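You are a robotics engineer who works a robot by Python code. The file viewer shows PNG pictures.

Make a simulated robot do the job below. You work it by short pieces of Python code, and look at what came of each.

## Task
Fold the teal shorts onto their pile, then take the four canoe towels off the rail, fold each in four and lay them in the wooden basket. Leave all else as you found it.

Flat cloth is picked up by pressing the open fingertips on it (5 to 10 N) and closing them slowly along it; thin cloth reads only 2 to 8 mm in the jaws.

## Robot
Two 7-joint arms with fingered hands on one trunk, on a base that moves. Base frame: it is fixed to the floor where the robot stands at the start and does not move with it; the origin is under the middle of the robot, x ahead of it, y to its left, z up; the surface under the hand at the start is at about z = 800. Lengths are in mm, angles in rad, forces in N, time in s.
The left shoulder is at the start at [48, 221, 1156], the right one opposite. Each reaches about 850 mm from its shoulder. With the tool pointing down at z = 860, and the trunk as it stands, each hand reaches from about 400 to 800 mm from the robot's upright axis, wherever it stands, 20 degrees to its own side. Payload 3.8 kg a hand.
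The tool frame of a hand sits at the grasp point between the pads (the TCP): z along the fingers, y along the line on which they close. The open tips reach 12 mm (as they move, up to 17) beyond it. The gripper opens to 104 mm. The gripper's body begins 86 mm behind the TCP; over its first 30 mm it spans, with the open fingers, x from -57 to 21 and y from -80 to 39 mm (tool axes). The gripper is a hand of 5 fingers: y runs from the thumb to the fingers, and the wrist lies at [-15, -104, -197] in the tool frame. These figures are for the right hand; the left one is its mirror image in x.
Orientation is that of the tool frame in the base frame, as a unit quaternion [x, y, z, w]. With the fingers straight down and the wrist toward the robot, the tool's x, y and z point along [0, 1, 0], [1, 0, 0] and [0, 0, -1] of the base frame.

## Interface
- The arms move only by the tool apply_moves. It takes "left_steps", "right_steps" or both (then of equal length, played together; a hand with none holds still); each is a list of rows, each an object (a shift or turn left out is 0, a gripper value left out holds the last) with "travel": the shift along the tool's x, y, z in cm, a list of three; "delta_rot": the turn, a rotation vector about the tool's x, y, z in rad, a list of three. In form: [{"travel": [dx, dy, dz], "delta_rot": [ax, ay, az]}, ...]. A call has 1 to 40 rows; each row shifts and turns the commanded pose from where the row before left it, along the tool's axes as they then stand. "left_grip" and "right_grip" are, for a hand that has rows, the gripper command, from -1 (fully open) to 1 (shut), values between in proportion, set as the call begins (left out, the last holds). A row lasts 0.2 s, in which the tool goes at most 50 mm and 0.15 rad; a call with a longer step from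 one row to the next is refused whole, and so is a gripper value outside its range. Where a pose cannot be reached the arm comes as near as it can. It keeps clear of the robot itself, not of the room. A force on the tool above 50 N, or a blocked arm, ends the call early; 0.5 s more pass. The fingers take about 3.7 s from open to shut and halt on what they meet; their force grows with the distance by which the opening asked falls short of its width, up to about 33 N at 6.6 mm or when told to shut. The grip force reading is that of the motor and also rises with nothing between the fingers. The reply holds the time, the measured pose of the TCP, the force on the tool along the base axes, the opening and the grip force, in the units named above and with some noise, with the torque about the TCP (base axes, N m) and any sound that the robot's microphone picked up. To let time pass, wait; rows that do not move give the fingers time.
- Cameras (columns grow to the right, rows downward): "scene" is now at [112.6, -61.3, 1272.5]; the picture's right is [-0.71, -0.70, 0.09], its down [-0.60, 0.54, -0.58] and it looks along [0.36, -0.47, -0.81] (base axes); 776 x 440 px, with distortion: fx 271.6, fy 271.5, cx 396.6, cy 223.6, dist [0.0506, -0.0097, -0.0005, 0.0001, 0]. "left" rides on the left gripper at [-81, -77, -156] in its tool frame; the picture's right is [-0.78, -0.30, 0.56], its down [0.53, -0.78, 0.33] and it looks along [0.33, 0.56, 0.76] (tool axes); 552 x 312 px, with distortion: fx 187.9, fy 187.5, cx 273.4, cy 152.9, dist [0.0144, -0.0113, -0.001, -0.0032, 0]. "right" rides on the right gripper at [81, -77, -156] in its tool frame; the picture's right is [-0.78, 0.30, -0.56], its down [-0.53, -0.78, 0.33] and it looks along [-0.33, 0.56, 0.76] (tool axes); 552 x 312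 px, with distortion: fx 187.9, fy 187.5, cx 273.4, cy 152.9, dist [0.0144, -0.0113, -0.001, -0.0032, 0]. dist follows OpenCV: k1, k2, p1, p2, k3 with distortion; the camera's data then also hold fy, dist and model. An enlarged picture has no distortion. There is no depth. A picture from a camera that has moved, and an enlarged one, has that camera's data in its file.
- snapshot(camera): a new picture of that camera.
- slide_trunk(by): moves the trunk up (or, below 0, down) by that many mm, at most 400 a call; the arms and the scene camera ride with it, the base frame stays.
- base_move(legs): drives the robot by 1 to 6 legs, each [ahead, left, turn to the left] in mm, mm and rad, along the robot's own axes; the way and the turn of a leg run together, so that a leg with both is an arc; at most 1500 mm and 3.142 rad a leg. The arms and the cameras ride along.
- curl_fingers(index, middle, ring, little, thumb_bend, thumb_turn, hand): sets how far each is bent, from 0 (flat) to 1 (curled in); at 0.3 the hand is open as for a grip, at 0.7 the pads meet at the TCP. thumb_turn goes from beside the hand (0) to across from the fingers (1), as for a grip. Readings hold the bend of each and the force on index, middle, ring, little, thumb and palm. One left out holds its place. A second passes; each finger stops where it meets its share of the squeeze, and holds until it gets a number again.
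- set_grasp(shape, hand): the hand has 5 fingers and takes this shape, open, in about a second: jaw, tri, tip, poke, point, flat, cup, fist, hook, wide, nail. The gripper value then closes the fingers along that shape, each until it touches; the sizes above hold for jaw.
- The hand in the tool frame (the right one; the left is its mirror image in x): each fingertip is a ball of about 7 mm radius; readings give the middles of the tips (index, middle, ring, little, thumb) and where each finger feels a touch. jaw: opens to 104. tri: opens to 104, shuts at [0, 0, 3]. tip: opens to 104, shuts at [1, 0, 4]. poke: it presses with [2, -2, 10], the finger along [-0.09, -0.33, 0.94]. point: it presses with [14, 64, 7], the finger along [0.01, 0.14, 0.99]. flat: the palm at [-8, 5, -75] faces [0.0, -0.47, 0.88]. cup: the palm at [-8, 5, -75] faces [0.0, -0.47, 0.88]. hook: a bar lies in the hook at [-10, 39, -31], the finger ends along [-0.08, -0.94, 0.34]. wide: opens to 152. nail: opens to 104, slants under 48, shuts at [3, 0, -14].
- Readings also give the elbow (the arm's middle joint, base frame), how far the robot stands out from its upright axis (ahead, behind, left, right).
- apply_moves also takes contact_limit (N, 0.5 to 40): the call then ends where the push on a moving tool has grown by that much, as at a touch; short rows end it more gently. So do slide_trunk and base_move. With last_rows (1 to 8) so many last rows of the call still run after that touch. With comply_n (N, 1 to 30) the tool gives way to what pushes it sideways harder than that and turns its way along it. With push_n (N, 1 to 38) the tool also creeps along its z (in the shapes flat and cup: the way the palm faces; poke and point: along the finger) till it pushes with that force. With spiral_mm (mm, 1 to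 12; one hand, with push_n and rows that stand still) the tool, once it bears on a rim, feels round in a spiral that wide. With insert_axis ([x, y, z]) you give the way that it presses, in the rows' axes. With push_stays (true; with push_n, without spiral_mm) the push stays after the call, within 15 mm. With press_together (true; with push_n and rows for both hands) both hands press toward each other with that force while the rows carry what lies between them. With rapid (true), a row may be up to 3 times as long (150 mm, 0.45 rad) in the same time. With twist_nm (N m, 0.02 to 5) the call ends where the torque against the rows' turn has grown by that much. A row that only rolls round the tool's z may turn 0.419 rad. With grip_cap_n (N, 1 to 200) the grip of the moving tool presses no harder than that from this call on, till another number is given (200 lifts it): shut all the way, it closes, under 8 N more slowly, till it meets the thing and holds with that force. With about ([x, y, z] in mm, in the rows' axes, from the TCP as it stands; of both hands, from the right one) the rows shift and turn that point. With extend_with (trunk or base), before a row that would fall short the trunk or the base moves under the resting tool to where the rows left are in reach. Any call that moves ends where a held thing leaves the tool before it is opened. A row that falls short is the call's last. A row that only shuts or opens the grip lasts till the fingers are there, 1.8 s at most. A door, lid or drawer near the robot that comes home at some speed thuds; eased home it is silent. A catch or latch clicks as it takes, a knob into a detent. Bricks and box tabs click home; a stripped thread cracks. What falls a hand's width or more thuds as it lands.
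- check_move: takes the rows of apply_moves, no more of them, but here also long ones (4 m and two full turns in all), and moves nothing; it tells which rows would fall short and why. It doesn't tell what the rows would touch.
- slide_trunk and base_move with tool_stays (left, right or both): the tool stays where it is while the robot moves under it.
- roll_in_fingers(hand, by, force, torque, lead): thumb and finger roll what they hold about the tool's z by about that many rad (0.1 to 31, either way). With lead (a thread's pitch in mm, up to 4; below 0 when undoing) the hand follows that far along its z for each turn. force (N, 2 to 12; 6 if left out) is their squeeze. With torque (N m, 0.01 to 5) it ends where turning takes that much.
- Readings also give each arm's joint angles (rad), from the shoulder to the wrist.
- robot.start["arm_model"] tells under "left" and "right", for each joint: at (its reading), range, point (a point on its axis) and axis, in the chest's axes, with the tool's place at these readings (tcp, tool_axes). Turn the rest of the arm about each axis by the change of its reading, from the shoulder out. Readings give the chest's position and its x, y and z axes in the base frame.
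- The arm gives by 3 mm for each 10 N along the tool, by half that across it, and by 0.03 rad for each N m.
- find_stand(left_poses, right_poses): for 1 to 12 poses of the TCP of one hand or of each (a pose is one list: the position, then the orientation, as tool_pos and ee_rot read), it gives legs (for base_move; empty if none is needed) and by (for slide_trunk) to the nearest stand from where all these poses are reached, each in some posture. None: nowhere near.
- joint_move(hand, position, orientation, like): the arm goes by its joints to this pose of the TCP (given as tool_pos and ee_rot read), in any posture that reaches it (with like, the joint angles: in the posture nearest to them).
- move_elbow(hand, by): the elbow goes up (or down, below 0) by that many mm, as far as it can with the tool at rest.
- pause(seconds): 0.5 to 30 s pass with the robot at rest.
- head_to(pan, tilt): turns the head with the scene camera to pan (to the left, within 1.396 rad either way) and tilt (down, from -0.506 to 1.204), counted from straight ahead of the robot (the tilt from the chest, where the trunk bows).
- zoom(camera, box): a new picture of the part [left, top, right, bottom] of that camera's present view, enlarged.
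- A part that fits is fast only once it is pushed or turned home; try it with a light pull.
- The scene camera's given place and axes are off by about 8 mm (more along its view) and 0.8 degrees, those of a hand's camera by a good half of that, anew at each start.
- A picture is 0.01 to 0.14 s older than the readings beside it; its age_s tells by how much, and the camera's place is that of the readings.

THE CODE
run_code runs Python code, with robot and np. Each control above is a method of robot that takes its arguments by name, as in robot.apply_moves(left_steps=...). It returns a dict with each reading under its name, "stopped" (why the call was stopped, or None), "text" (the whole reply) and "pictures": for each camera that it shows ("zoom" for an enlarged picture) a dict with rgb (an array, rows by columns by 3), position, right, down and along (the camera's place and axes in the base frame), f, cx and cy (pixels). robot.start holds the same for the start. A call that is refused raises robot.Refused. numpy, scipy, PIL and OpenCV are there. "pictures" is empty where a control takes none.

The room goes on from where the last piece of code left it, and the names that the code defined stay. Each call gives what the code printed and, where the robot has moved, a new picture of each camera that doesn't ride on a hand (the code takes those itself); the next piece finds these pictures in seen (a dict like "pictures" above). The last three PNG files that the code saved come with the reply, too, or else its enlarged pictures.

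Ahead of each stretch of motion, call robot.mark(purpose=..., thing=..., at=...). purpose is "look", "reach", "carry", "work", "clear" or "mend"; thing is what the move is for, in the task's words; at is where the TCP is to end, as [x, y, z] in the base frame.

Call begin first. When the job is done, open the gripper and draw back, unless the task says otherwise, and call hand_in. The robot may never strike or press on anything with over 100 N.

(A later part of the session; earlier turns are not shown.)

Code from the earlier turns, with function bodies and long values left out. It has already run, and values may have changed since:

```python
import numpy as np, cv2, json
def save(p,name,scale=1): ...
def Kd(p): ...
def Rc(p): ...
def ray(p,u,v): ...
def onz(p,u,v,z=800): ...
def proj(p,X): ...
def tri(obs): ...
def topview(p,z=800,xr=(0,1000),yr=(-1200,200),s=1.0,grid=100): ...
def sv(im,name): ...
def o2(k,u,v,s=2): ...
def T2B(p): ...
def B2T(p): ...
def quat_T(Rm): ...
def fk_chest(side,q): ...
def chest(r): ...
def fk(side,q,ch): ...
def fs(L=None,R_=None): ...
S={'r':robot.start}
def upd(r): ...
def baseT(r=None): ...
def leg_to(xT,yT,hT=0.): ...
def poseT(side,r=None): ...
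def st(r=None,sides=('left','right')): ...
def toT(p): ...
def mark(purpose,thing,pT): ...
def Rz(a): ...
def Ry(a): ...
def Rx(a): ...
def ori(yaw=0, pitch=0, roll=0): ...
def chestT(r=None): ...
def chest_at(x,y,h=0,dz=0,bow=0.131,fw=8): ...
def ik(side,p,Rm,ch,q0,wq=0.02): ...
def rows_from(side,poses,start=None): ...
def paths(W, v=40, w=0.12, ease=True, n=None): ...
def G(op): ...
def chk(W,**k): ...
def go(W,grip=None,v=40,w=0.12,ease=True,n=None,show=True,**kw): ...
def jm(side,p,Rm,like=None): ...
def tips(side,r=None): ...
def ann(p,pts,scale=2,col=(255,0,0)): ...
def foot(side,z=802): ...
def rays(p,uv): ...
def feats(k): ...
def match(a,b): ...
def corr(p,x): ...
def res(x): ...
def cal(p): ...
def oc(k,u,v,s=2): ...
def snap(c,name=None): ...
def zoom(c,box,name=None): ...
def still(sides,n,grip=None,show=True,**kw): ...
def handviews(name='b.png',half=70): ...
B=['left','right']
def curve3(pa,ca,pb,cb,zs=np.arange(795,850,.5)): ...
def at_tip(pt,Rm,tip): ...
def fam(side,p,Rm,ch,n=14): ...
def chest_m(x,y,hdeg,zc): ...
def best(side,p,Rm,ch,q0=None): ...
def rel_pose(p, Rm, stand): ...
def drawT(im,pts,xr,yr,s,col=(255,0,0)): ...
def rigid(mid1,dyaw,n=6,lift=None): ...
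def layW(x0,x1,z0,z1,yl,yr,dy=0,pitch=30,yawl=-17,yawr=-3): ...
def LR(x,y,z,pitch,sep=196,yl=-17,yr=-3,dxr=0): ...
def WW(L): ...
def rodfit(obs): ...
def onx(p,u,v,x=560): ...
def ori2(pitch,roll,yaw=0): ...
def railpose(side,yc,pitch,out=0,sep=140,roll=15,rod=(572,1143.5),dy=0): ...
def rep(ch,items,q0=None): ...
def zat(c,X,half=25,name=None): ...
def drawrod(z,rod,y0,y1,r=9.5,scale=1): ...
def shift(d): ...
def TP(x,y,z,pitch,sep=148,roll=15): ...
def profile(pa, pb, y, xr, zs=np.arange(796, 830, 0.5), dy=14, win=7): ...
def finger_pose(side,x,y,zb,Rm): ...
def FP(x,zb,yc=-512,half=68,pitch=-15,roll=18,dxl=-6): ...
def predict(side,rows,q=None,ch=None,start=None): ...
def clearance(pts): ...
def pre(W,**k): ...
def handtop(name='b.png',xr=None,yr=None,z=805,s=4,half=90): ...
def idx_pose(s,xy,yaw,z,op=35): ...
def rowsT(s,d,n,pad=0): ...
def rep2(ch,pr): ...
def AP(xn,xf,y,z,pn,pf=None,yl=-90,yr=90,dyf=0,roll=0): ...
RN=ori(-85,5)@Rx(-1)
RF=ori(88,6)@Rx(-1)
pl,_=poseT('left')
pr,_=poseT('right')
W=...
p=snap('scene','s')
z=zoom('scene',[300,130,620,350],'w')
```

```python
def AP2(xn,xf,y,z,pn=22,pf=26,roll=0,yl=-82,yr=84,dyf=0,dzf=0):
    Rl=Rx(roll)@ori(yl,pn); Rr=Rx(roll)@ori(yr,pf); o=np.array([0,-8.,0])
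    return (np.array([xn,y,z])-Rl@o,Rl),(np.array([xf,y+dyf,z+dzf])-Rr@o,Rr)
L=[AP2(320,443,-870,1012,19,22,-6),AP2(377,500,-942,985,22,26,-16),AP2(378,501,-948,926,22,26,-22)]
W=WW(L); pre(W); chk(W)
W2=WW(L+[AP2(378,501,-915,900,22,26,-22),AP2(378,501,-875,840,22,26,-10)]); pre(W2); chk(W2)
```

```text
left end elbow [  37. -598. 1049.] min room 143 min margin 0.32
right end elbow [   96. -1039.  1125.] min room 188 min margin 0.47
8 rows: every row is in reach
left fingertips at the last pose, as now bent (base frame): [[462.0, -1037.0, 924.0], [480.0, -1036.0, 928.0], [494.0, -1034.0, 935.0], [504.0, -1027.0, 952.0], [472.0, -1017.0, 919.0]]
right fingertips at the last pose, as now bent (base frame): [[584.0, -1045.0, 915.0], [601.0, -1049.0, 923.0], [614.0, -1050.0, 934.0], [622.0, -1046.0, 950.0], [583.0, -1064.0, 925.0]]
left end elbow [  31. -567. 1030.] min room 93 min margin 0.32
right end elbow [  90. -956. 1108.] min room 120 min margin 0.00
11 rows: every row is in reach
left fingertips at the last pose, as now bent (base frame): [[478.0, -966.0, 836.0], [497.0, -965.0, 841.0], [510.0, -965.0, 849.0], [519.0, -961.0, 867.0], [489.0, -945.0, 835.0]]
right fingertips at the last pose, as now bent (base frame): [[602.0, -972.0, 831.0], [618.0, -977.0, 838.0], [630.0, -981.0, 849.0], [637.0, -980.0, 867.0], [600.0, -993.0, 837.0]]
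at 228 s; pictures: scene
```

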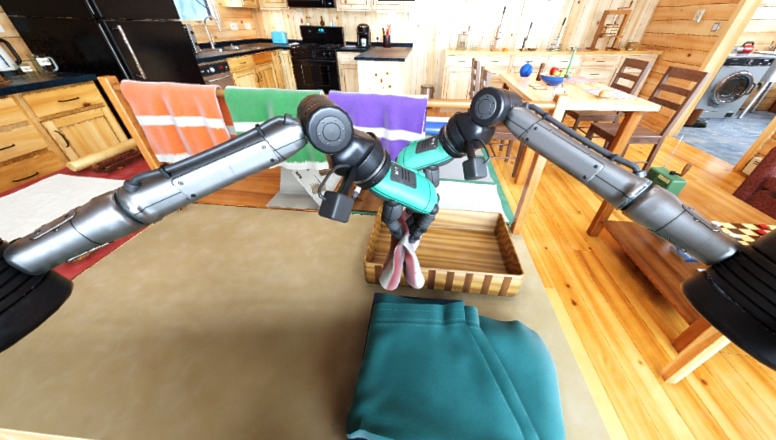

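```python
L=[AP2(320,443,-870,1012,19,23,-6),AP2(377,499,-942,985,22,28,-16,yr=82),AP2(378,500,-948,926,23,29,-22,yr=82)]
W=WW(L)
mark('carry','red canoe towel: into the wooden basket',L[-1][1][0])
go(W,v=32)
z=zoom('scene',[380,150,590,330],'w'); save(z,'a.png',2)
handviews('b.png',half=130)
```

```text
t 231.0 stopped: None | base [-258.778, -820.112, 0.104] chest [-256.7  -797.03 1154.6 ] bow 0.135 travel [-224.0, 232.0] out [790.0, 390.0, 340.0, 360.0]
  left [ 381.23 -957.01  927.9 ] y [0.14, -0.9, 0.42] z [0.39, -0.34, -0.85] F [ 0.29  0.07 -0.4 ] open 0.0 gf 20.0 ff [0.0, 0.0, 0.0, 0.0, 0.0, 0.0]
     q [1.314, -0.087, -1.108, 0.829, 1.571, -0.665, -1.061] elbow [  45.39 -617.98 1047.  ]
  right [ 502.12 -941.69  921.5 ] y [0.13, 0.94, -0.31] z [0.49, -0.33, -0.81] F [-0.39 -0.09 -0.4 ] open 0.0 gf 20.5 ff [0.0, 0.0, 0.1, 0.1, 0.1, 0.0]
     q [1.51, 0.382, -1.175, 0.702, 1.358, -1.049, -1.358] elbow [   99.42 -1088.99  1100.9 ]
   left joints allow a turn about the tool's z of : [0.349, -0.175]
   right joints allow a turn about the tool's z of : [0.698, -0.175]
   stops so far : 1
at 232 s; pictures: scene, a.png, b.png
```

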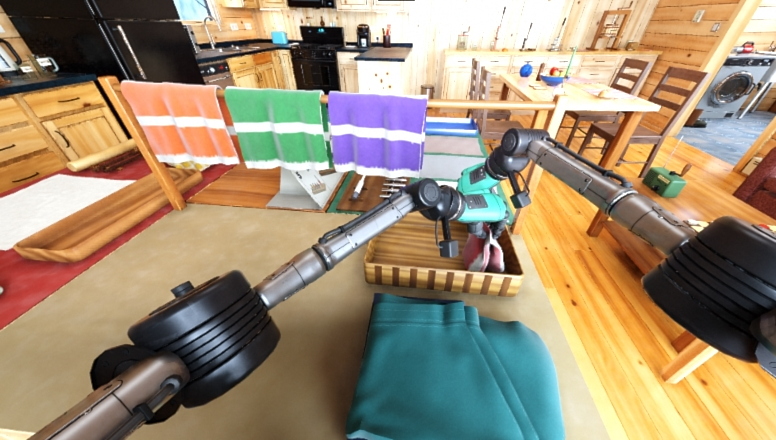

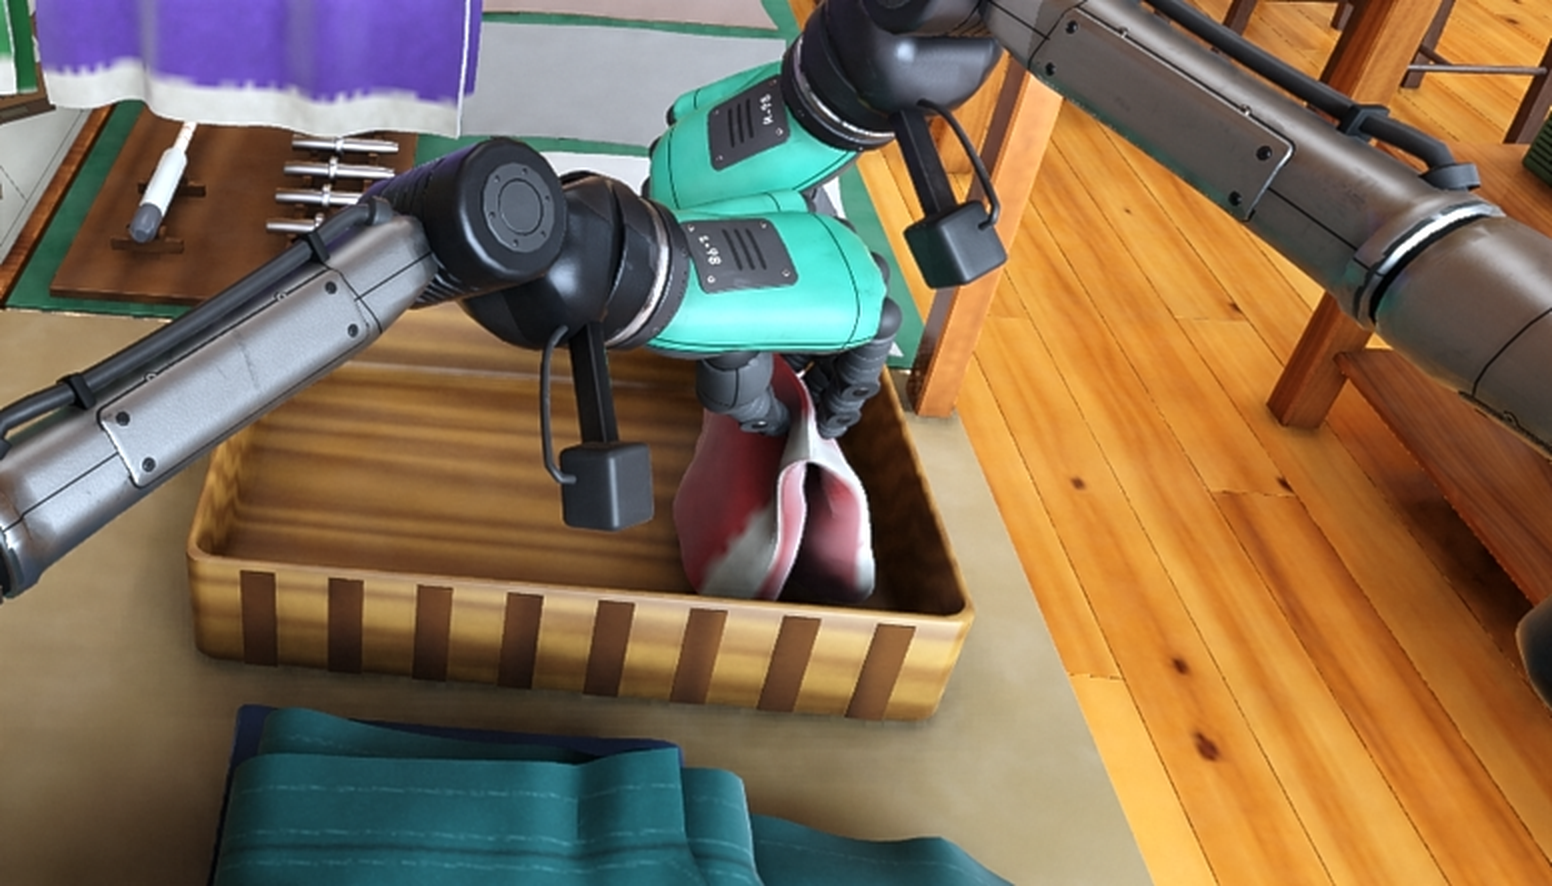

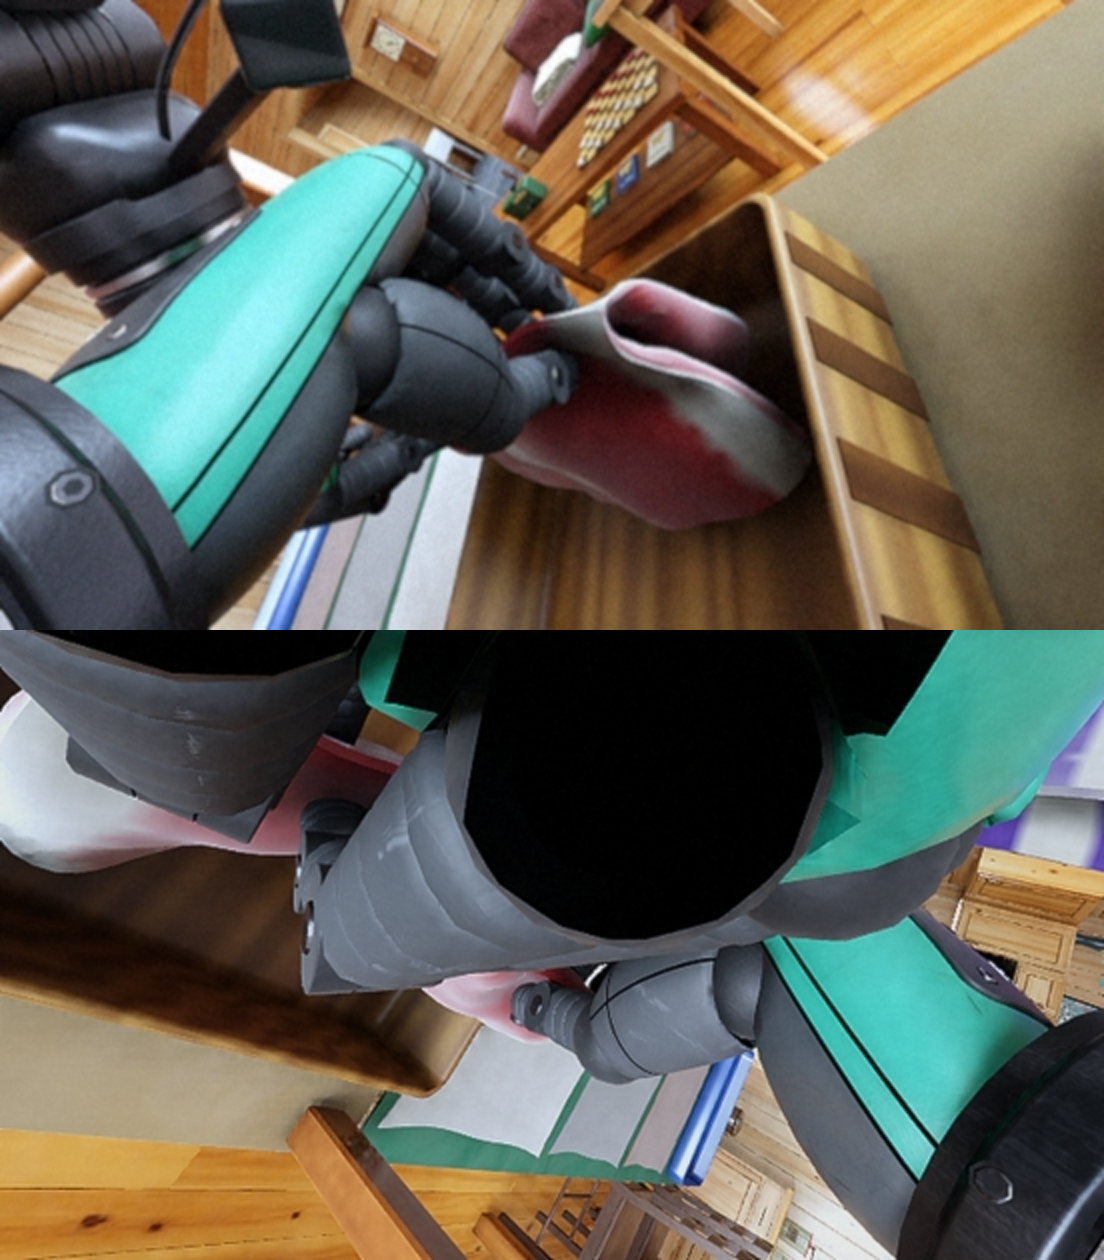

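```python
zz=zat('left',[400,-930,850],60,'zl'); save(zz,'b.png',2)
z=zat('scene',[400,-945,850],45,'w'); save(z,'a.png',2)
```

```text
at 232 s; pictures: b.png, a.png
```

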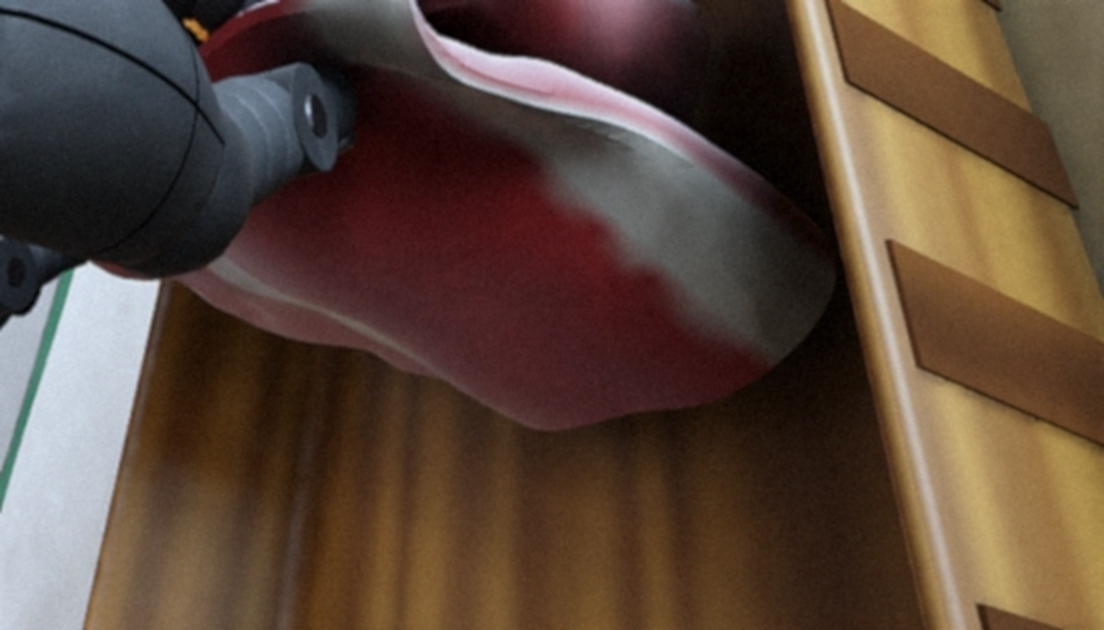

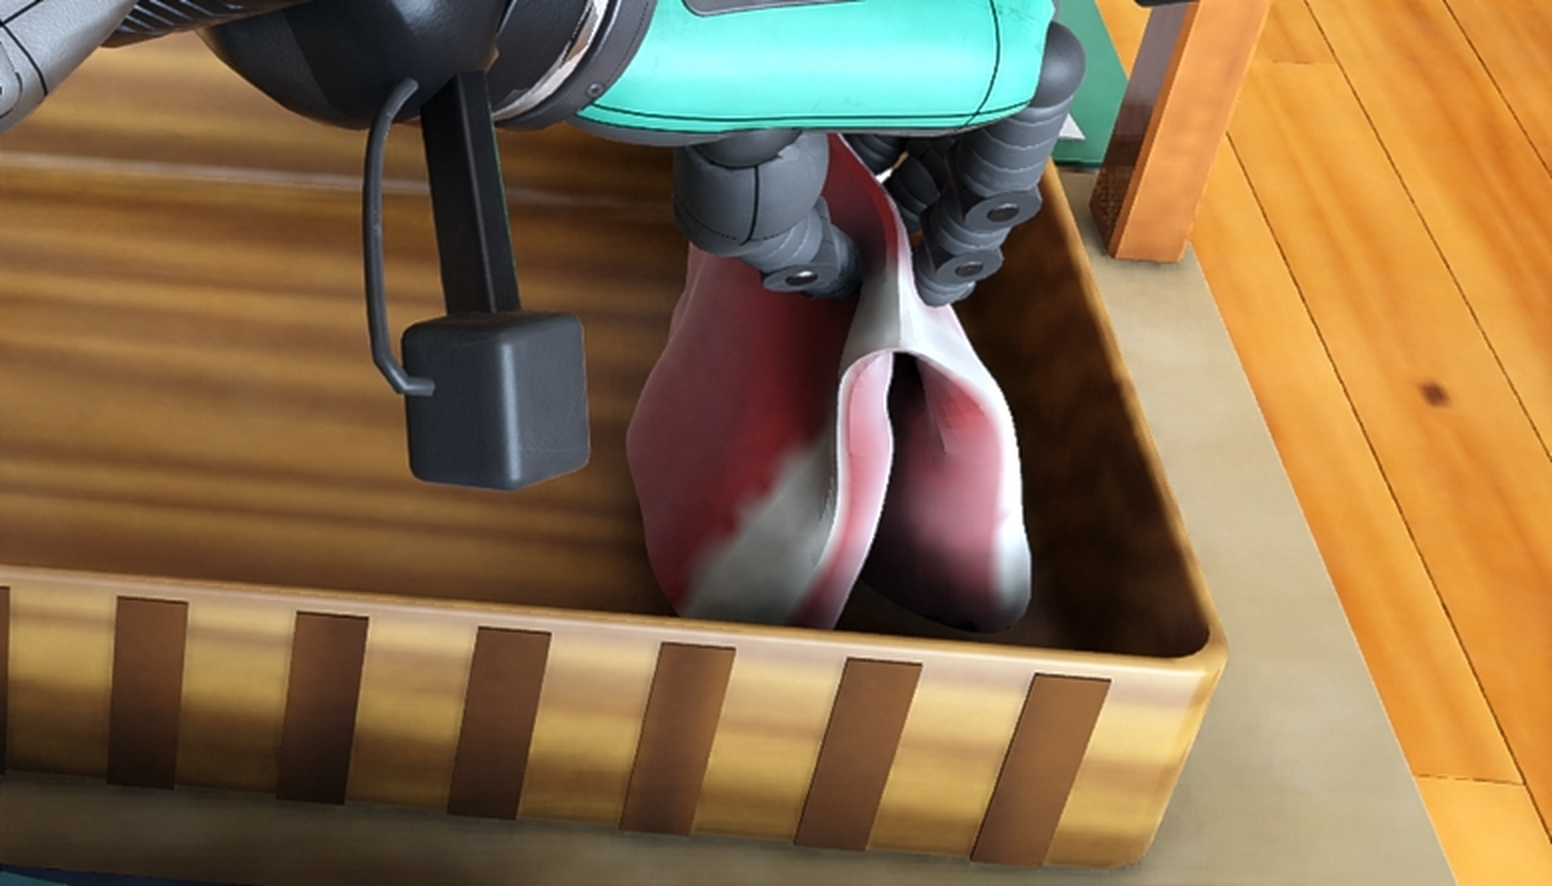

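```python
print('left flap bulge',tri([oc('w',628,435),oc('zl',545,430)]))
print('left flap stripe end',tri([oc('w',680,612),oc('zl',775,362)]))
print('ridge near',tri([oc('w',895,349),oc('zl',412,0)]))
for z_ in (810,825,840): print(z_,onz(*oc('w',990,630),z_),onz(*oc('w',1030,590),z_),onz(*oc('zl',836,270),z_))
```

```text
left flap bulge (array([ 394.12, -905.9 ,  856.4 ]), [1.372790986257776, 1.3727909862578698])
left flap stripe end (array([ 365.86, -920.87,  826.18]), [2.1171469680096635, 2.117146968009601])
ridge near (array([ 345.85, -944.59,  928.22]), [0.39740482739398303, 0.3974048273939641])
810 [ 382.59 -999.25  810.  ] [  397.69 -1012.23   810.  ] [ 361.1  -943.07  810.  ]
825 [ 367.59 -992.7   825.  ] [  382.23 -1005.27   825.  ] [ 351.89 -936.98  825.  ]
840 [ 352.6  -986.14  840.  ] [ 366.76 -998.32  840.  ] [ 342.67 -930.89  840.  ]
at 232 s; pictures: none, as the robot has not moved
```

```python
L=[AP2(378,501,-982,921,23,28,-29,yr=82),AP2(378,501,-976,905,23,28,-29,yr=82),AP2(378,501,-932,895,23,28,-26,yr=82)]
W=WW(L); pre(W); r=chk(W)
if 'every row is in reach' in r['text']:
    mark('work','red canoe towel: lay it down in the basket',L[-1][1][0])
    go(W,v=18,contact_limit=None) if False else go(W,v=18)
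    zz=zat('left',[400,-930,850],80,'zl'); save(zz,'b.png',2)
    z=zat('scene',[400,-925,850],50,'w'); save(z,'a.png',2)
```

```text
left end elbow [  26. -586. 1020.] min room 105 min margin 0.22
right end elbow [   94. -1035.  1108.] min room 175 min margin 0.53
4 rows: every row is in reach
left fingertips at the last pose, as now bent (base frame): [[464.0, -1020.0, 895.0], [484.0, -1019.0, 900.0], [496.0, -1015.0, 906.0], [506.0, -1007.0, 922.0], [475.0, -1001.0, 889.0]]
right fingertips at the last pose, as now bent (base frame): [[587.0, -1029.0, 886.0], [604.0, -1033.0, 894.0], [616.0, -1033.0, 905.0], [624.0, -1027.0, 922.0], [586.0, -1048.0, 896.0]]
t 233.5 stopped: None | base [-258.778, -820.112, 0.104] chest [-256.97 -797.19 1154.4 ] bow 0.135 travel [-224.0, 232.0] out [790.0, 390.0, 340.0, 350.0]
  left [ 377.39 -938.5   899.6 ] y [0.13, -0.87, 0.49] z [0.39, -0.41, -0.83] F [ 0.94 -0.09 -0.1 ] open 0.0 gf 19.5 ff [0.1, 0.0, 0.1, 0.0, 0.0, 0.0]
     q [1.29, 0.003, -1.223, 0.86, 1.874, -0.572, -1.255] elbow [  41.62 -593.18 1036.1 ]
  right [ 501.2  -924.65  893.1 ] y [0.12, 0.92, -0.38] z [0.47, -0.39, -0.79] F [-0.7  -0.06 -0.4 ] open 0.0 gf 19.7 ff [0.1, 0.0, 0.1, 0.0, 0.0, 0.1]
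     q [1.504, 0.274, -1.208, 0.583, 1.3, -1.037, -1.36] elbow [  103.11 -1057.41  1097.1 ]
   left joints allow a turn about the tool's z of : [0.524, -0.175]
   right joints allow a turn about the tool's z of : [0.698, -0.175]
   stops so far : 1
at 234 s; pictures: scene, b.png, a.png
```

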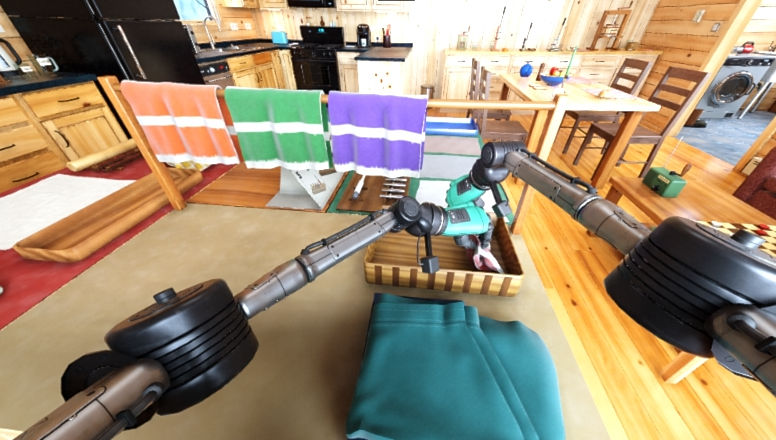

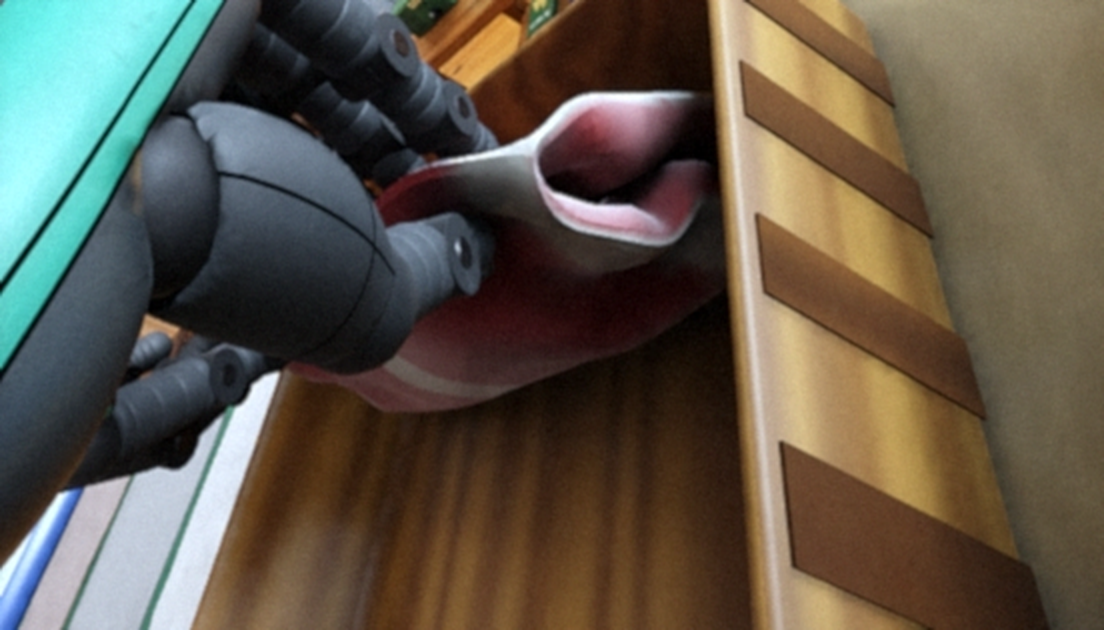

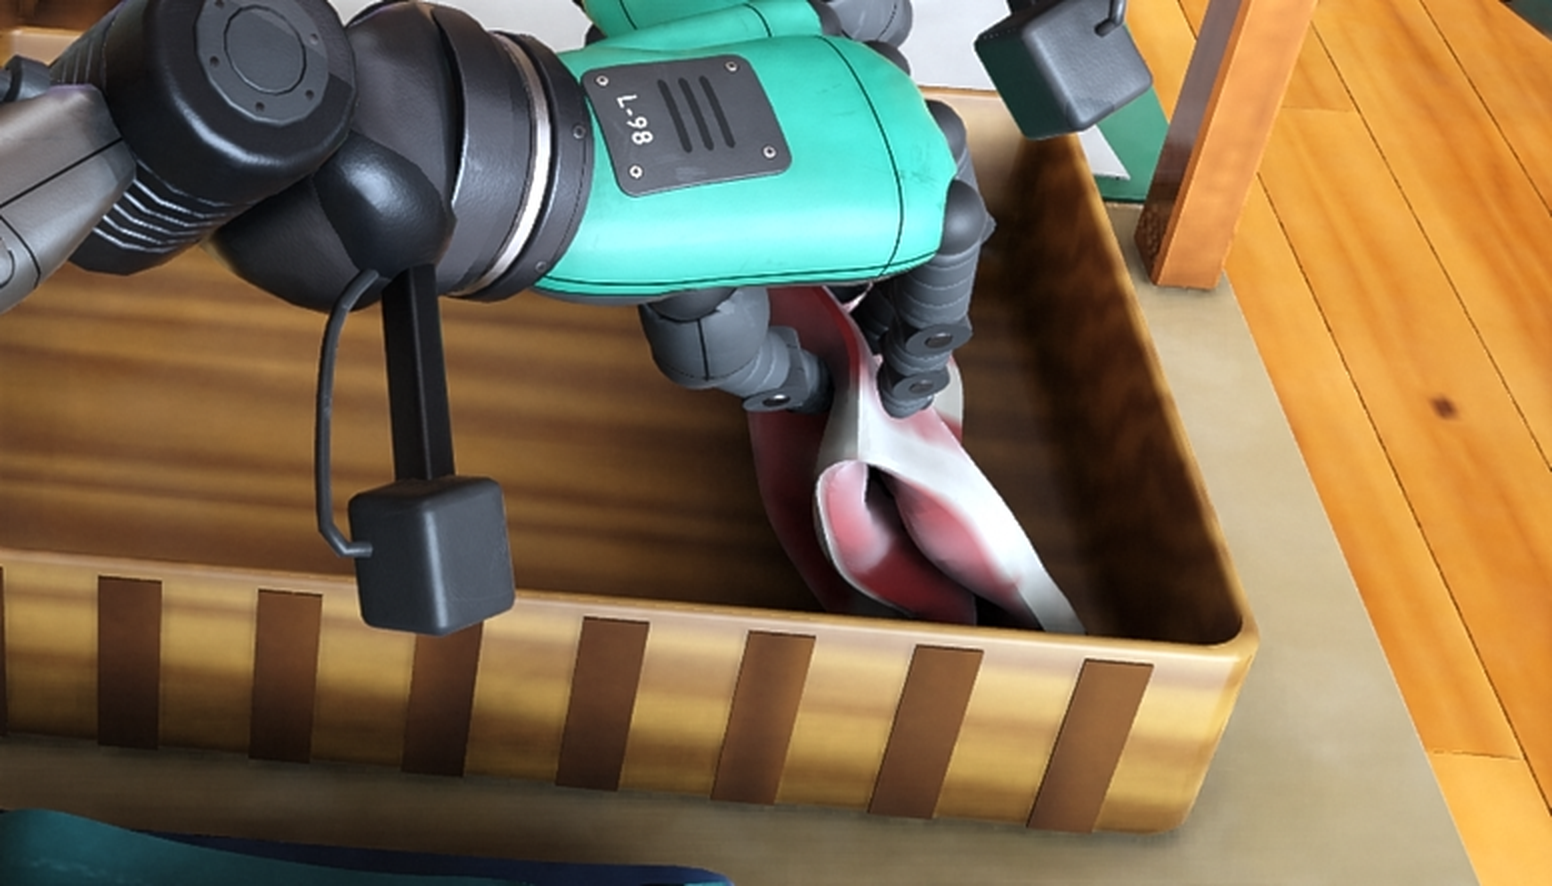

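```python
L=[AP2(381,504,-892,872,23,29,-20,yr=81),AP2(382,505,-866,838,23,30,-11,yr=80)]
W=WW(L); pre(W); r=chk(W)
if 'every row is in reach' in r['text']:
    mark('work','red canoe towel: lay it down in the basket',L[-1][1][0])
    go(W,v=16)
    zz=zat('left',[400,-900,830],90,'zl'); save(zz,'b.png',2)
    z=zat('scene',[400,-900,850],50,'w'); save(z,'a.png',2)
    save(snap('right'),'c.png',2)
```

```text
left end elbow [  35. -555. 1045.] min room 88 min margin 0.44
right end elbow [   88. -1002.  1078.] min room 113 min margin 0.36
4 rows: every row is in reach
left fingertips at the last pose, as now bent (base frame): [[485.0, -957.0, 834.0], [504.0, -957.0, 840.0], [516.0, -955.0, 848.0], [525.0, -952.0, 866.0], [496.0, -938.0, 834.0]]
right fingertips at the last pose, as now bent (base frame): [[608.0, -964.0, 830.0], [623.0, -970.0, 839.0], [634.0, -973.0, 850.0], [640.0, -972.0, 868.0], [605.0, -984.0, 835.0]]
t 235.7 stopped: None | base [-258.778, -820.112, 0.104] chest [-256.89 -797.07 1154.2 ] bow 0.135 travel [-224.0, 232.0] out [800.0, 390.0, 340.0, 350.0]
  left [ 383.3  -874.36  840.2 ] y [0.13, -0.96, 0.24] z [0.39, -0.18, -0.9] F [ 0.82 -0.42  0.3 ] open 0.0 gf 19.6 ff [0.0, 0.1, 0.0, 0.0, 0.1, 0.0]
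     q [1.335, 0.075, -1.374, 0.86, 1.745, -0.627, -1.173] elbow [  44.2  -573.98 1042.9 ]
  right [ 506.  -858.4  836.6] y [0.15, 0.98, -0.1] z [0.5, -0.17, -0.85] F [-0.29 -0.07  0.  ] open 0.0 gf 19.7 ff [0.1, 0.0, 0.1, 0.0, 0.1, 0.1]
     q [1.384, 0.147, -1.04, 0.414, 1.433, -0.81, -1.499] elbow [   96.28 -1023.06  1066.  ]
   left joints allow a turn about the tool's z of : [0.349, -0.175]
   right joints allow a turn about the tool's z of : [0.524, 0.0]
   stops so far : 1
at 236 s; pictures: scene, b.png, a.png, c.png
```

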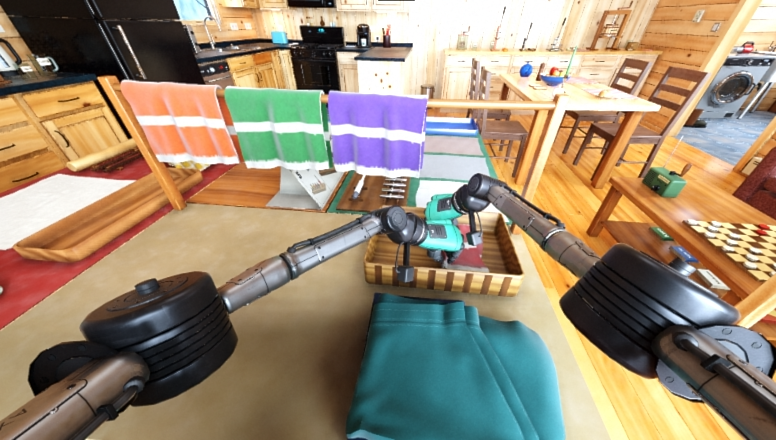

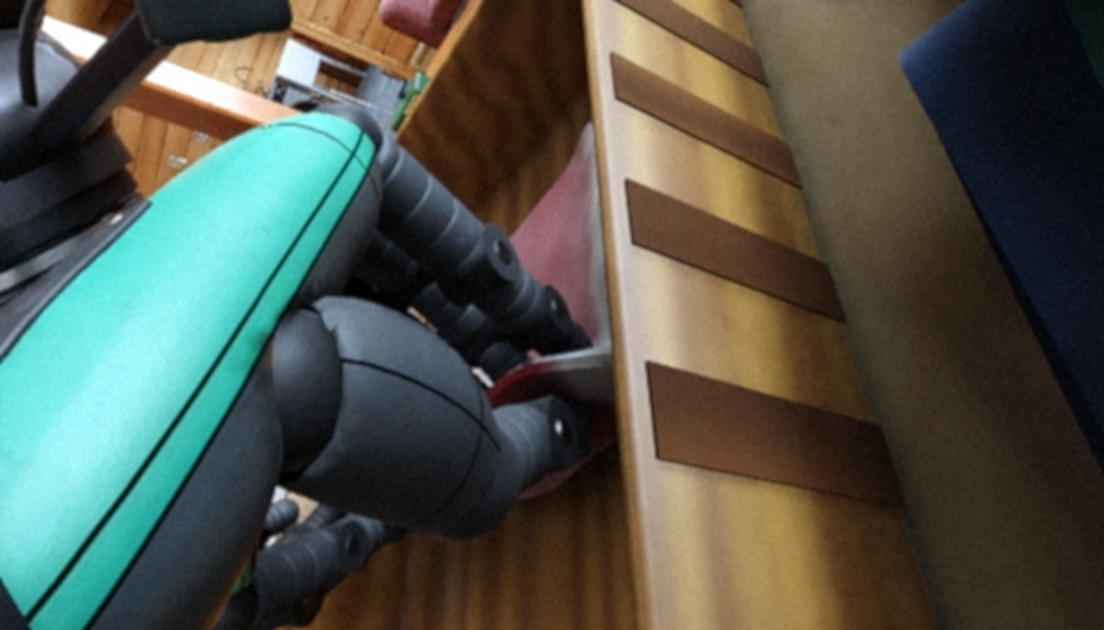

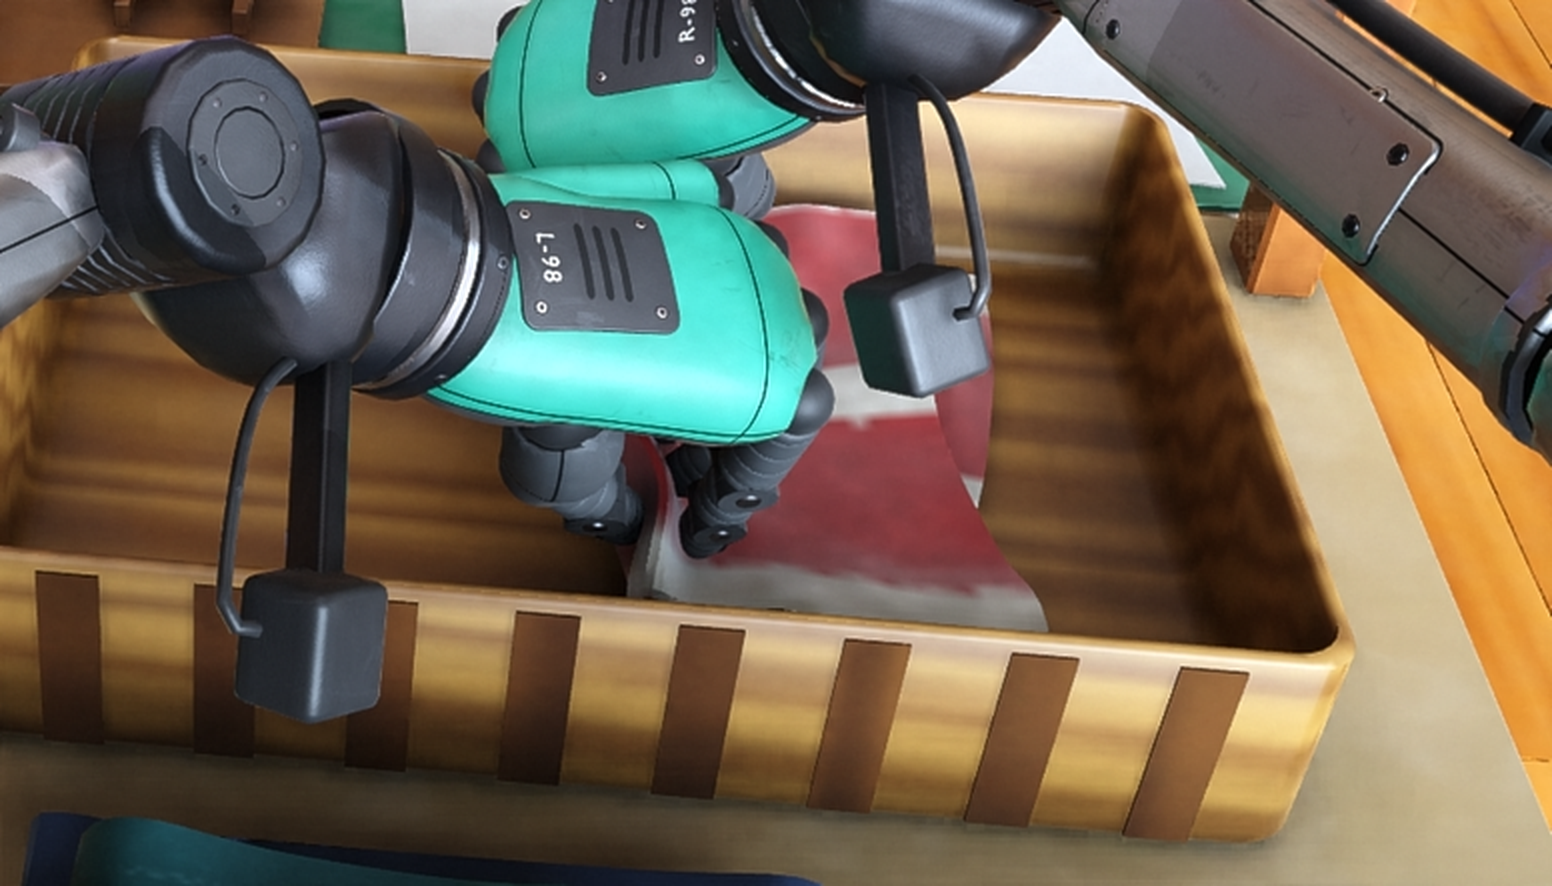

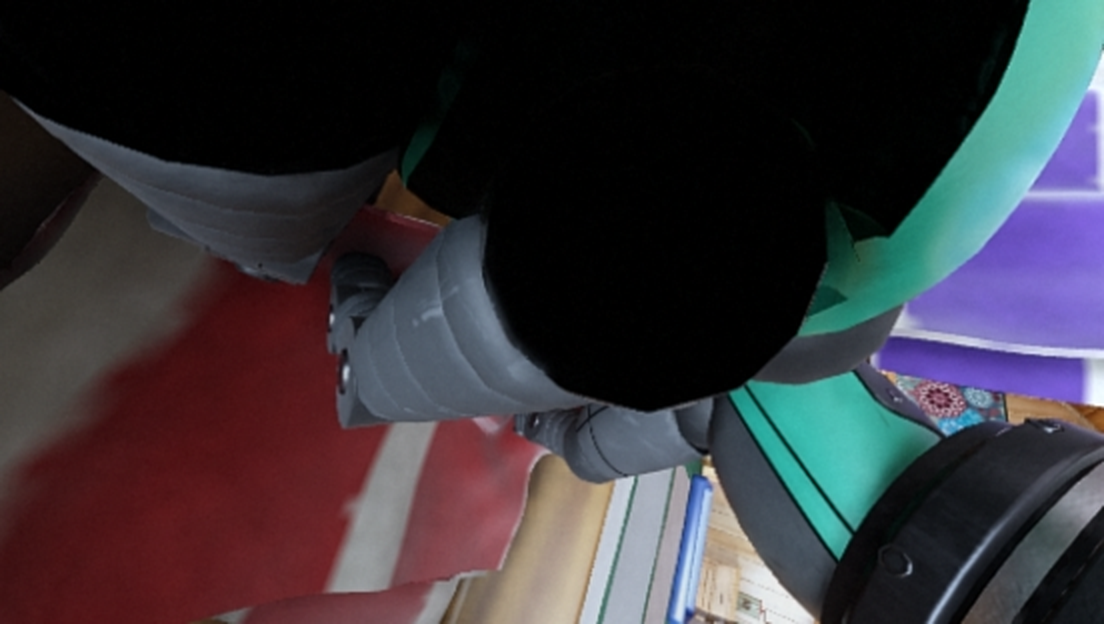

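```python
pl,Rl=poseT('left'); pr,Rr=poseT('right')
mark('clear','red canoe towel',pr+[-45,-15,110])
W=WW([((pl+[0,10,0],Rl),(pr+[0,4,2],Rr))])
go(W,grip=G(40),n=6,ease=False,show=False)
W=WW([((pl+[-10,20,40],Rl),(pr+[-18,2,42],Rr)),(([355,-790,975],ori(-58,23)),([445,-905,985],ori(56,28)))])
pre(W); chk(W)
go(W,grip=G(52),v=36)
z=zat('scene',[430,-880,830],55,'w'); save(z,'a.png',2)
handviews('b.png',half=130)
```

```text
left end elbow [  24. -444. 1137.] min room 107 min margin 0.56
right end elbow [   38. -1173.  1077.] min room 132 min margin 0.61
7 rows: every row is in reach
left fingertips at the last pose, as now bent (base frame): [[485.0, -892.0, 975.0], [500.0, -886.0, 980.0], [513.0, -881.0, 990.0], [523.0, -876.0, 1006.0], [474.0, -837.0, 966.0]]
right fingertips at the last pose, as now bent (base frame): [[559.0, -976.0, 986.0], [570.0, -987.0, 993.0], [577.0, -999.0, 1003.0], [582.0, -1006.0, 1020.0], [525.0, -1018.0, 975.0]]
t 239.4 stopped: None | base [-258.778, -820.112, 0.104] chest [-256.65 -796.81 1153.6 ] bow 0.136 travel [-224.0, 232.0] out [750.0, 390.0, 410.0, 460.0]
  left [ 356.12 -789.62  975.3 ] y [0.48, -0.85, 0.21] z [0.39, -0.01, -0.92] F [ 0.14 -0.17  0.1 ] open 51.3 gf 0.0 ff [0.1, 0.0, 0.0, 0.0, 0.0, 0.0]
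     q [1.649, 0.454, -1.513, 1.499, 1.232, -0.733, -0.075] elbow [  33.28 -465.71 1128.9 ]
  right [ 447.24 -905.67  985.2 ] y [0.49, 0.83, 0.26] z [0.47, 0.0, -0.88] F [-0.2  -0.46 -0.4 ] open 49.8 gf 0.0 ff [0.1, 0.1, 0.0, 0.1, 0.0, 0.1]
     q [1.307, 0.756, -1.014, 1.415, 1.248, -0.785, -0.473] elbow [   50.03 -1193.23  1069.  ]
   left joints allow a turn about the tool's z of : [1.571, -2.967]
   right joints allow a turn about the tool's z of : [2.967, -1.222]
   stops so far : 1
at 239 s; pictures: scene, a.png, b.png
```

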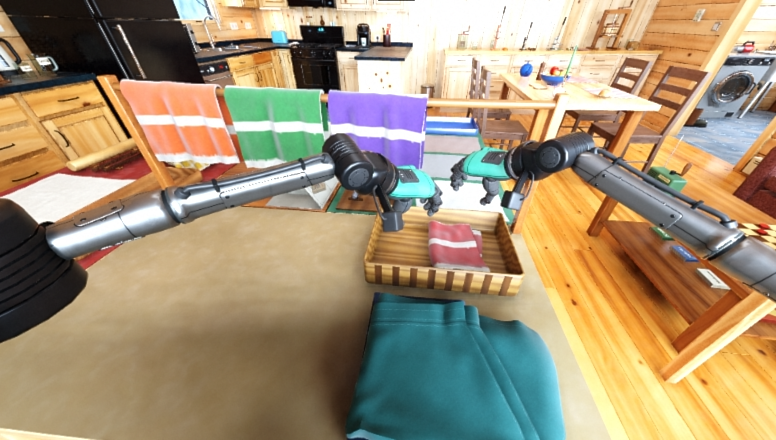

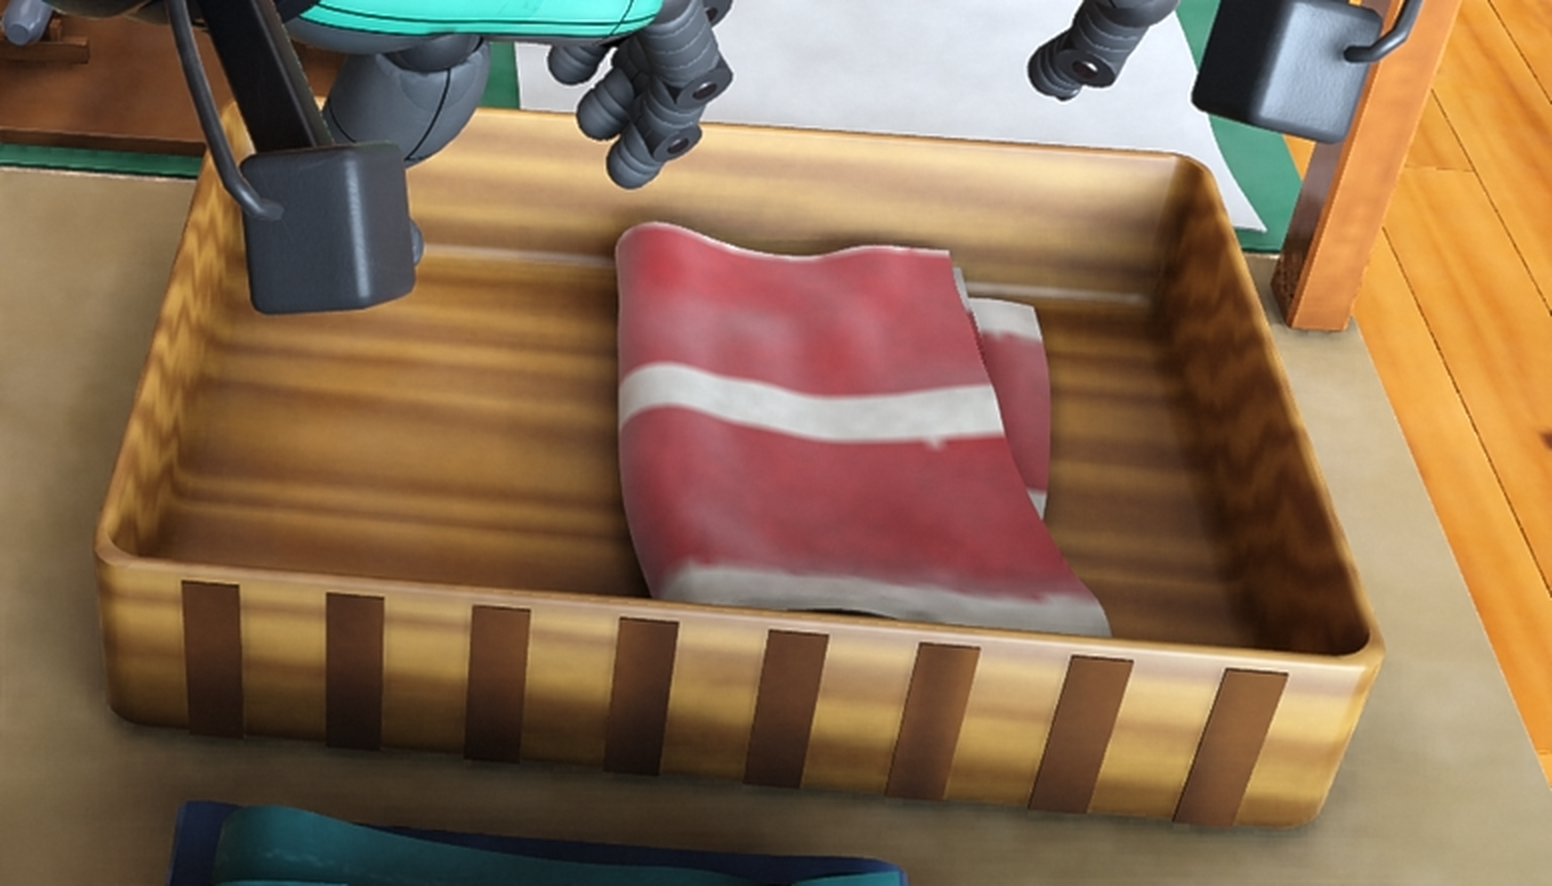

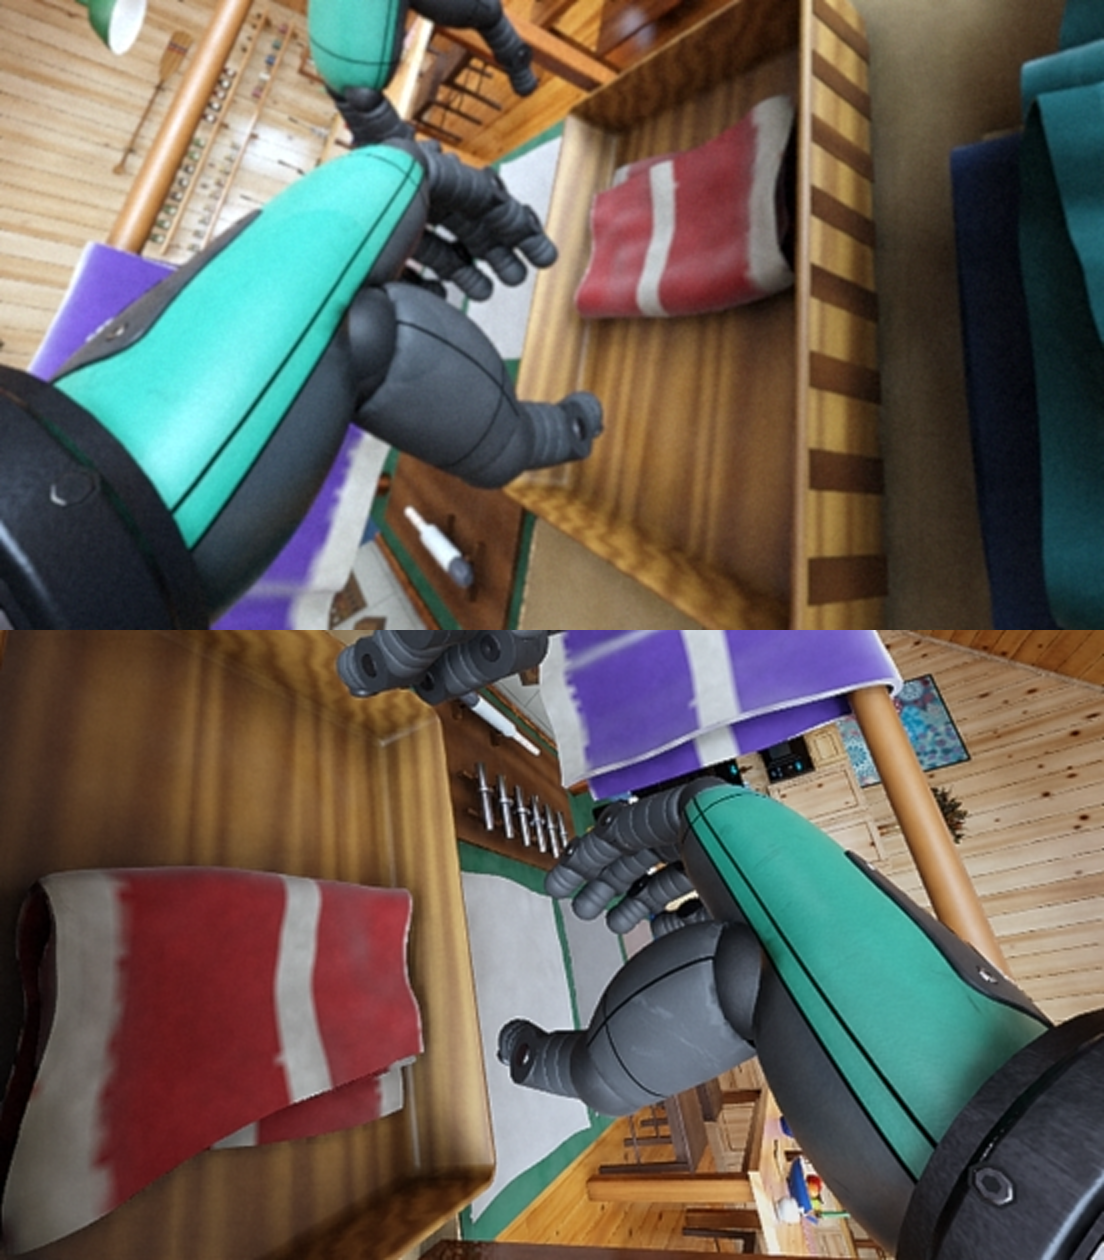

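```python
zz=zat('right',[430,-900,820],120,'zr'); a=topview(zz,z=820,xr=(300,580),yr=(-1040,-760),s=3,grid=50)
z=zat('scene',[430,-880,830],55,'w'); b=topview(z,z=820,xr=(300,580),yr=(-1040,-760),s=3,grid=50)
sv(np.hstack([a,b]),'a.png'); save(zz,'b.png',2)
z=zoom('scene',[300,70,470,190],'wp'); save(z,'c.png',2)
```

```text
at 239 s; pictures: a.png, b.png, c.png
```

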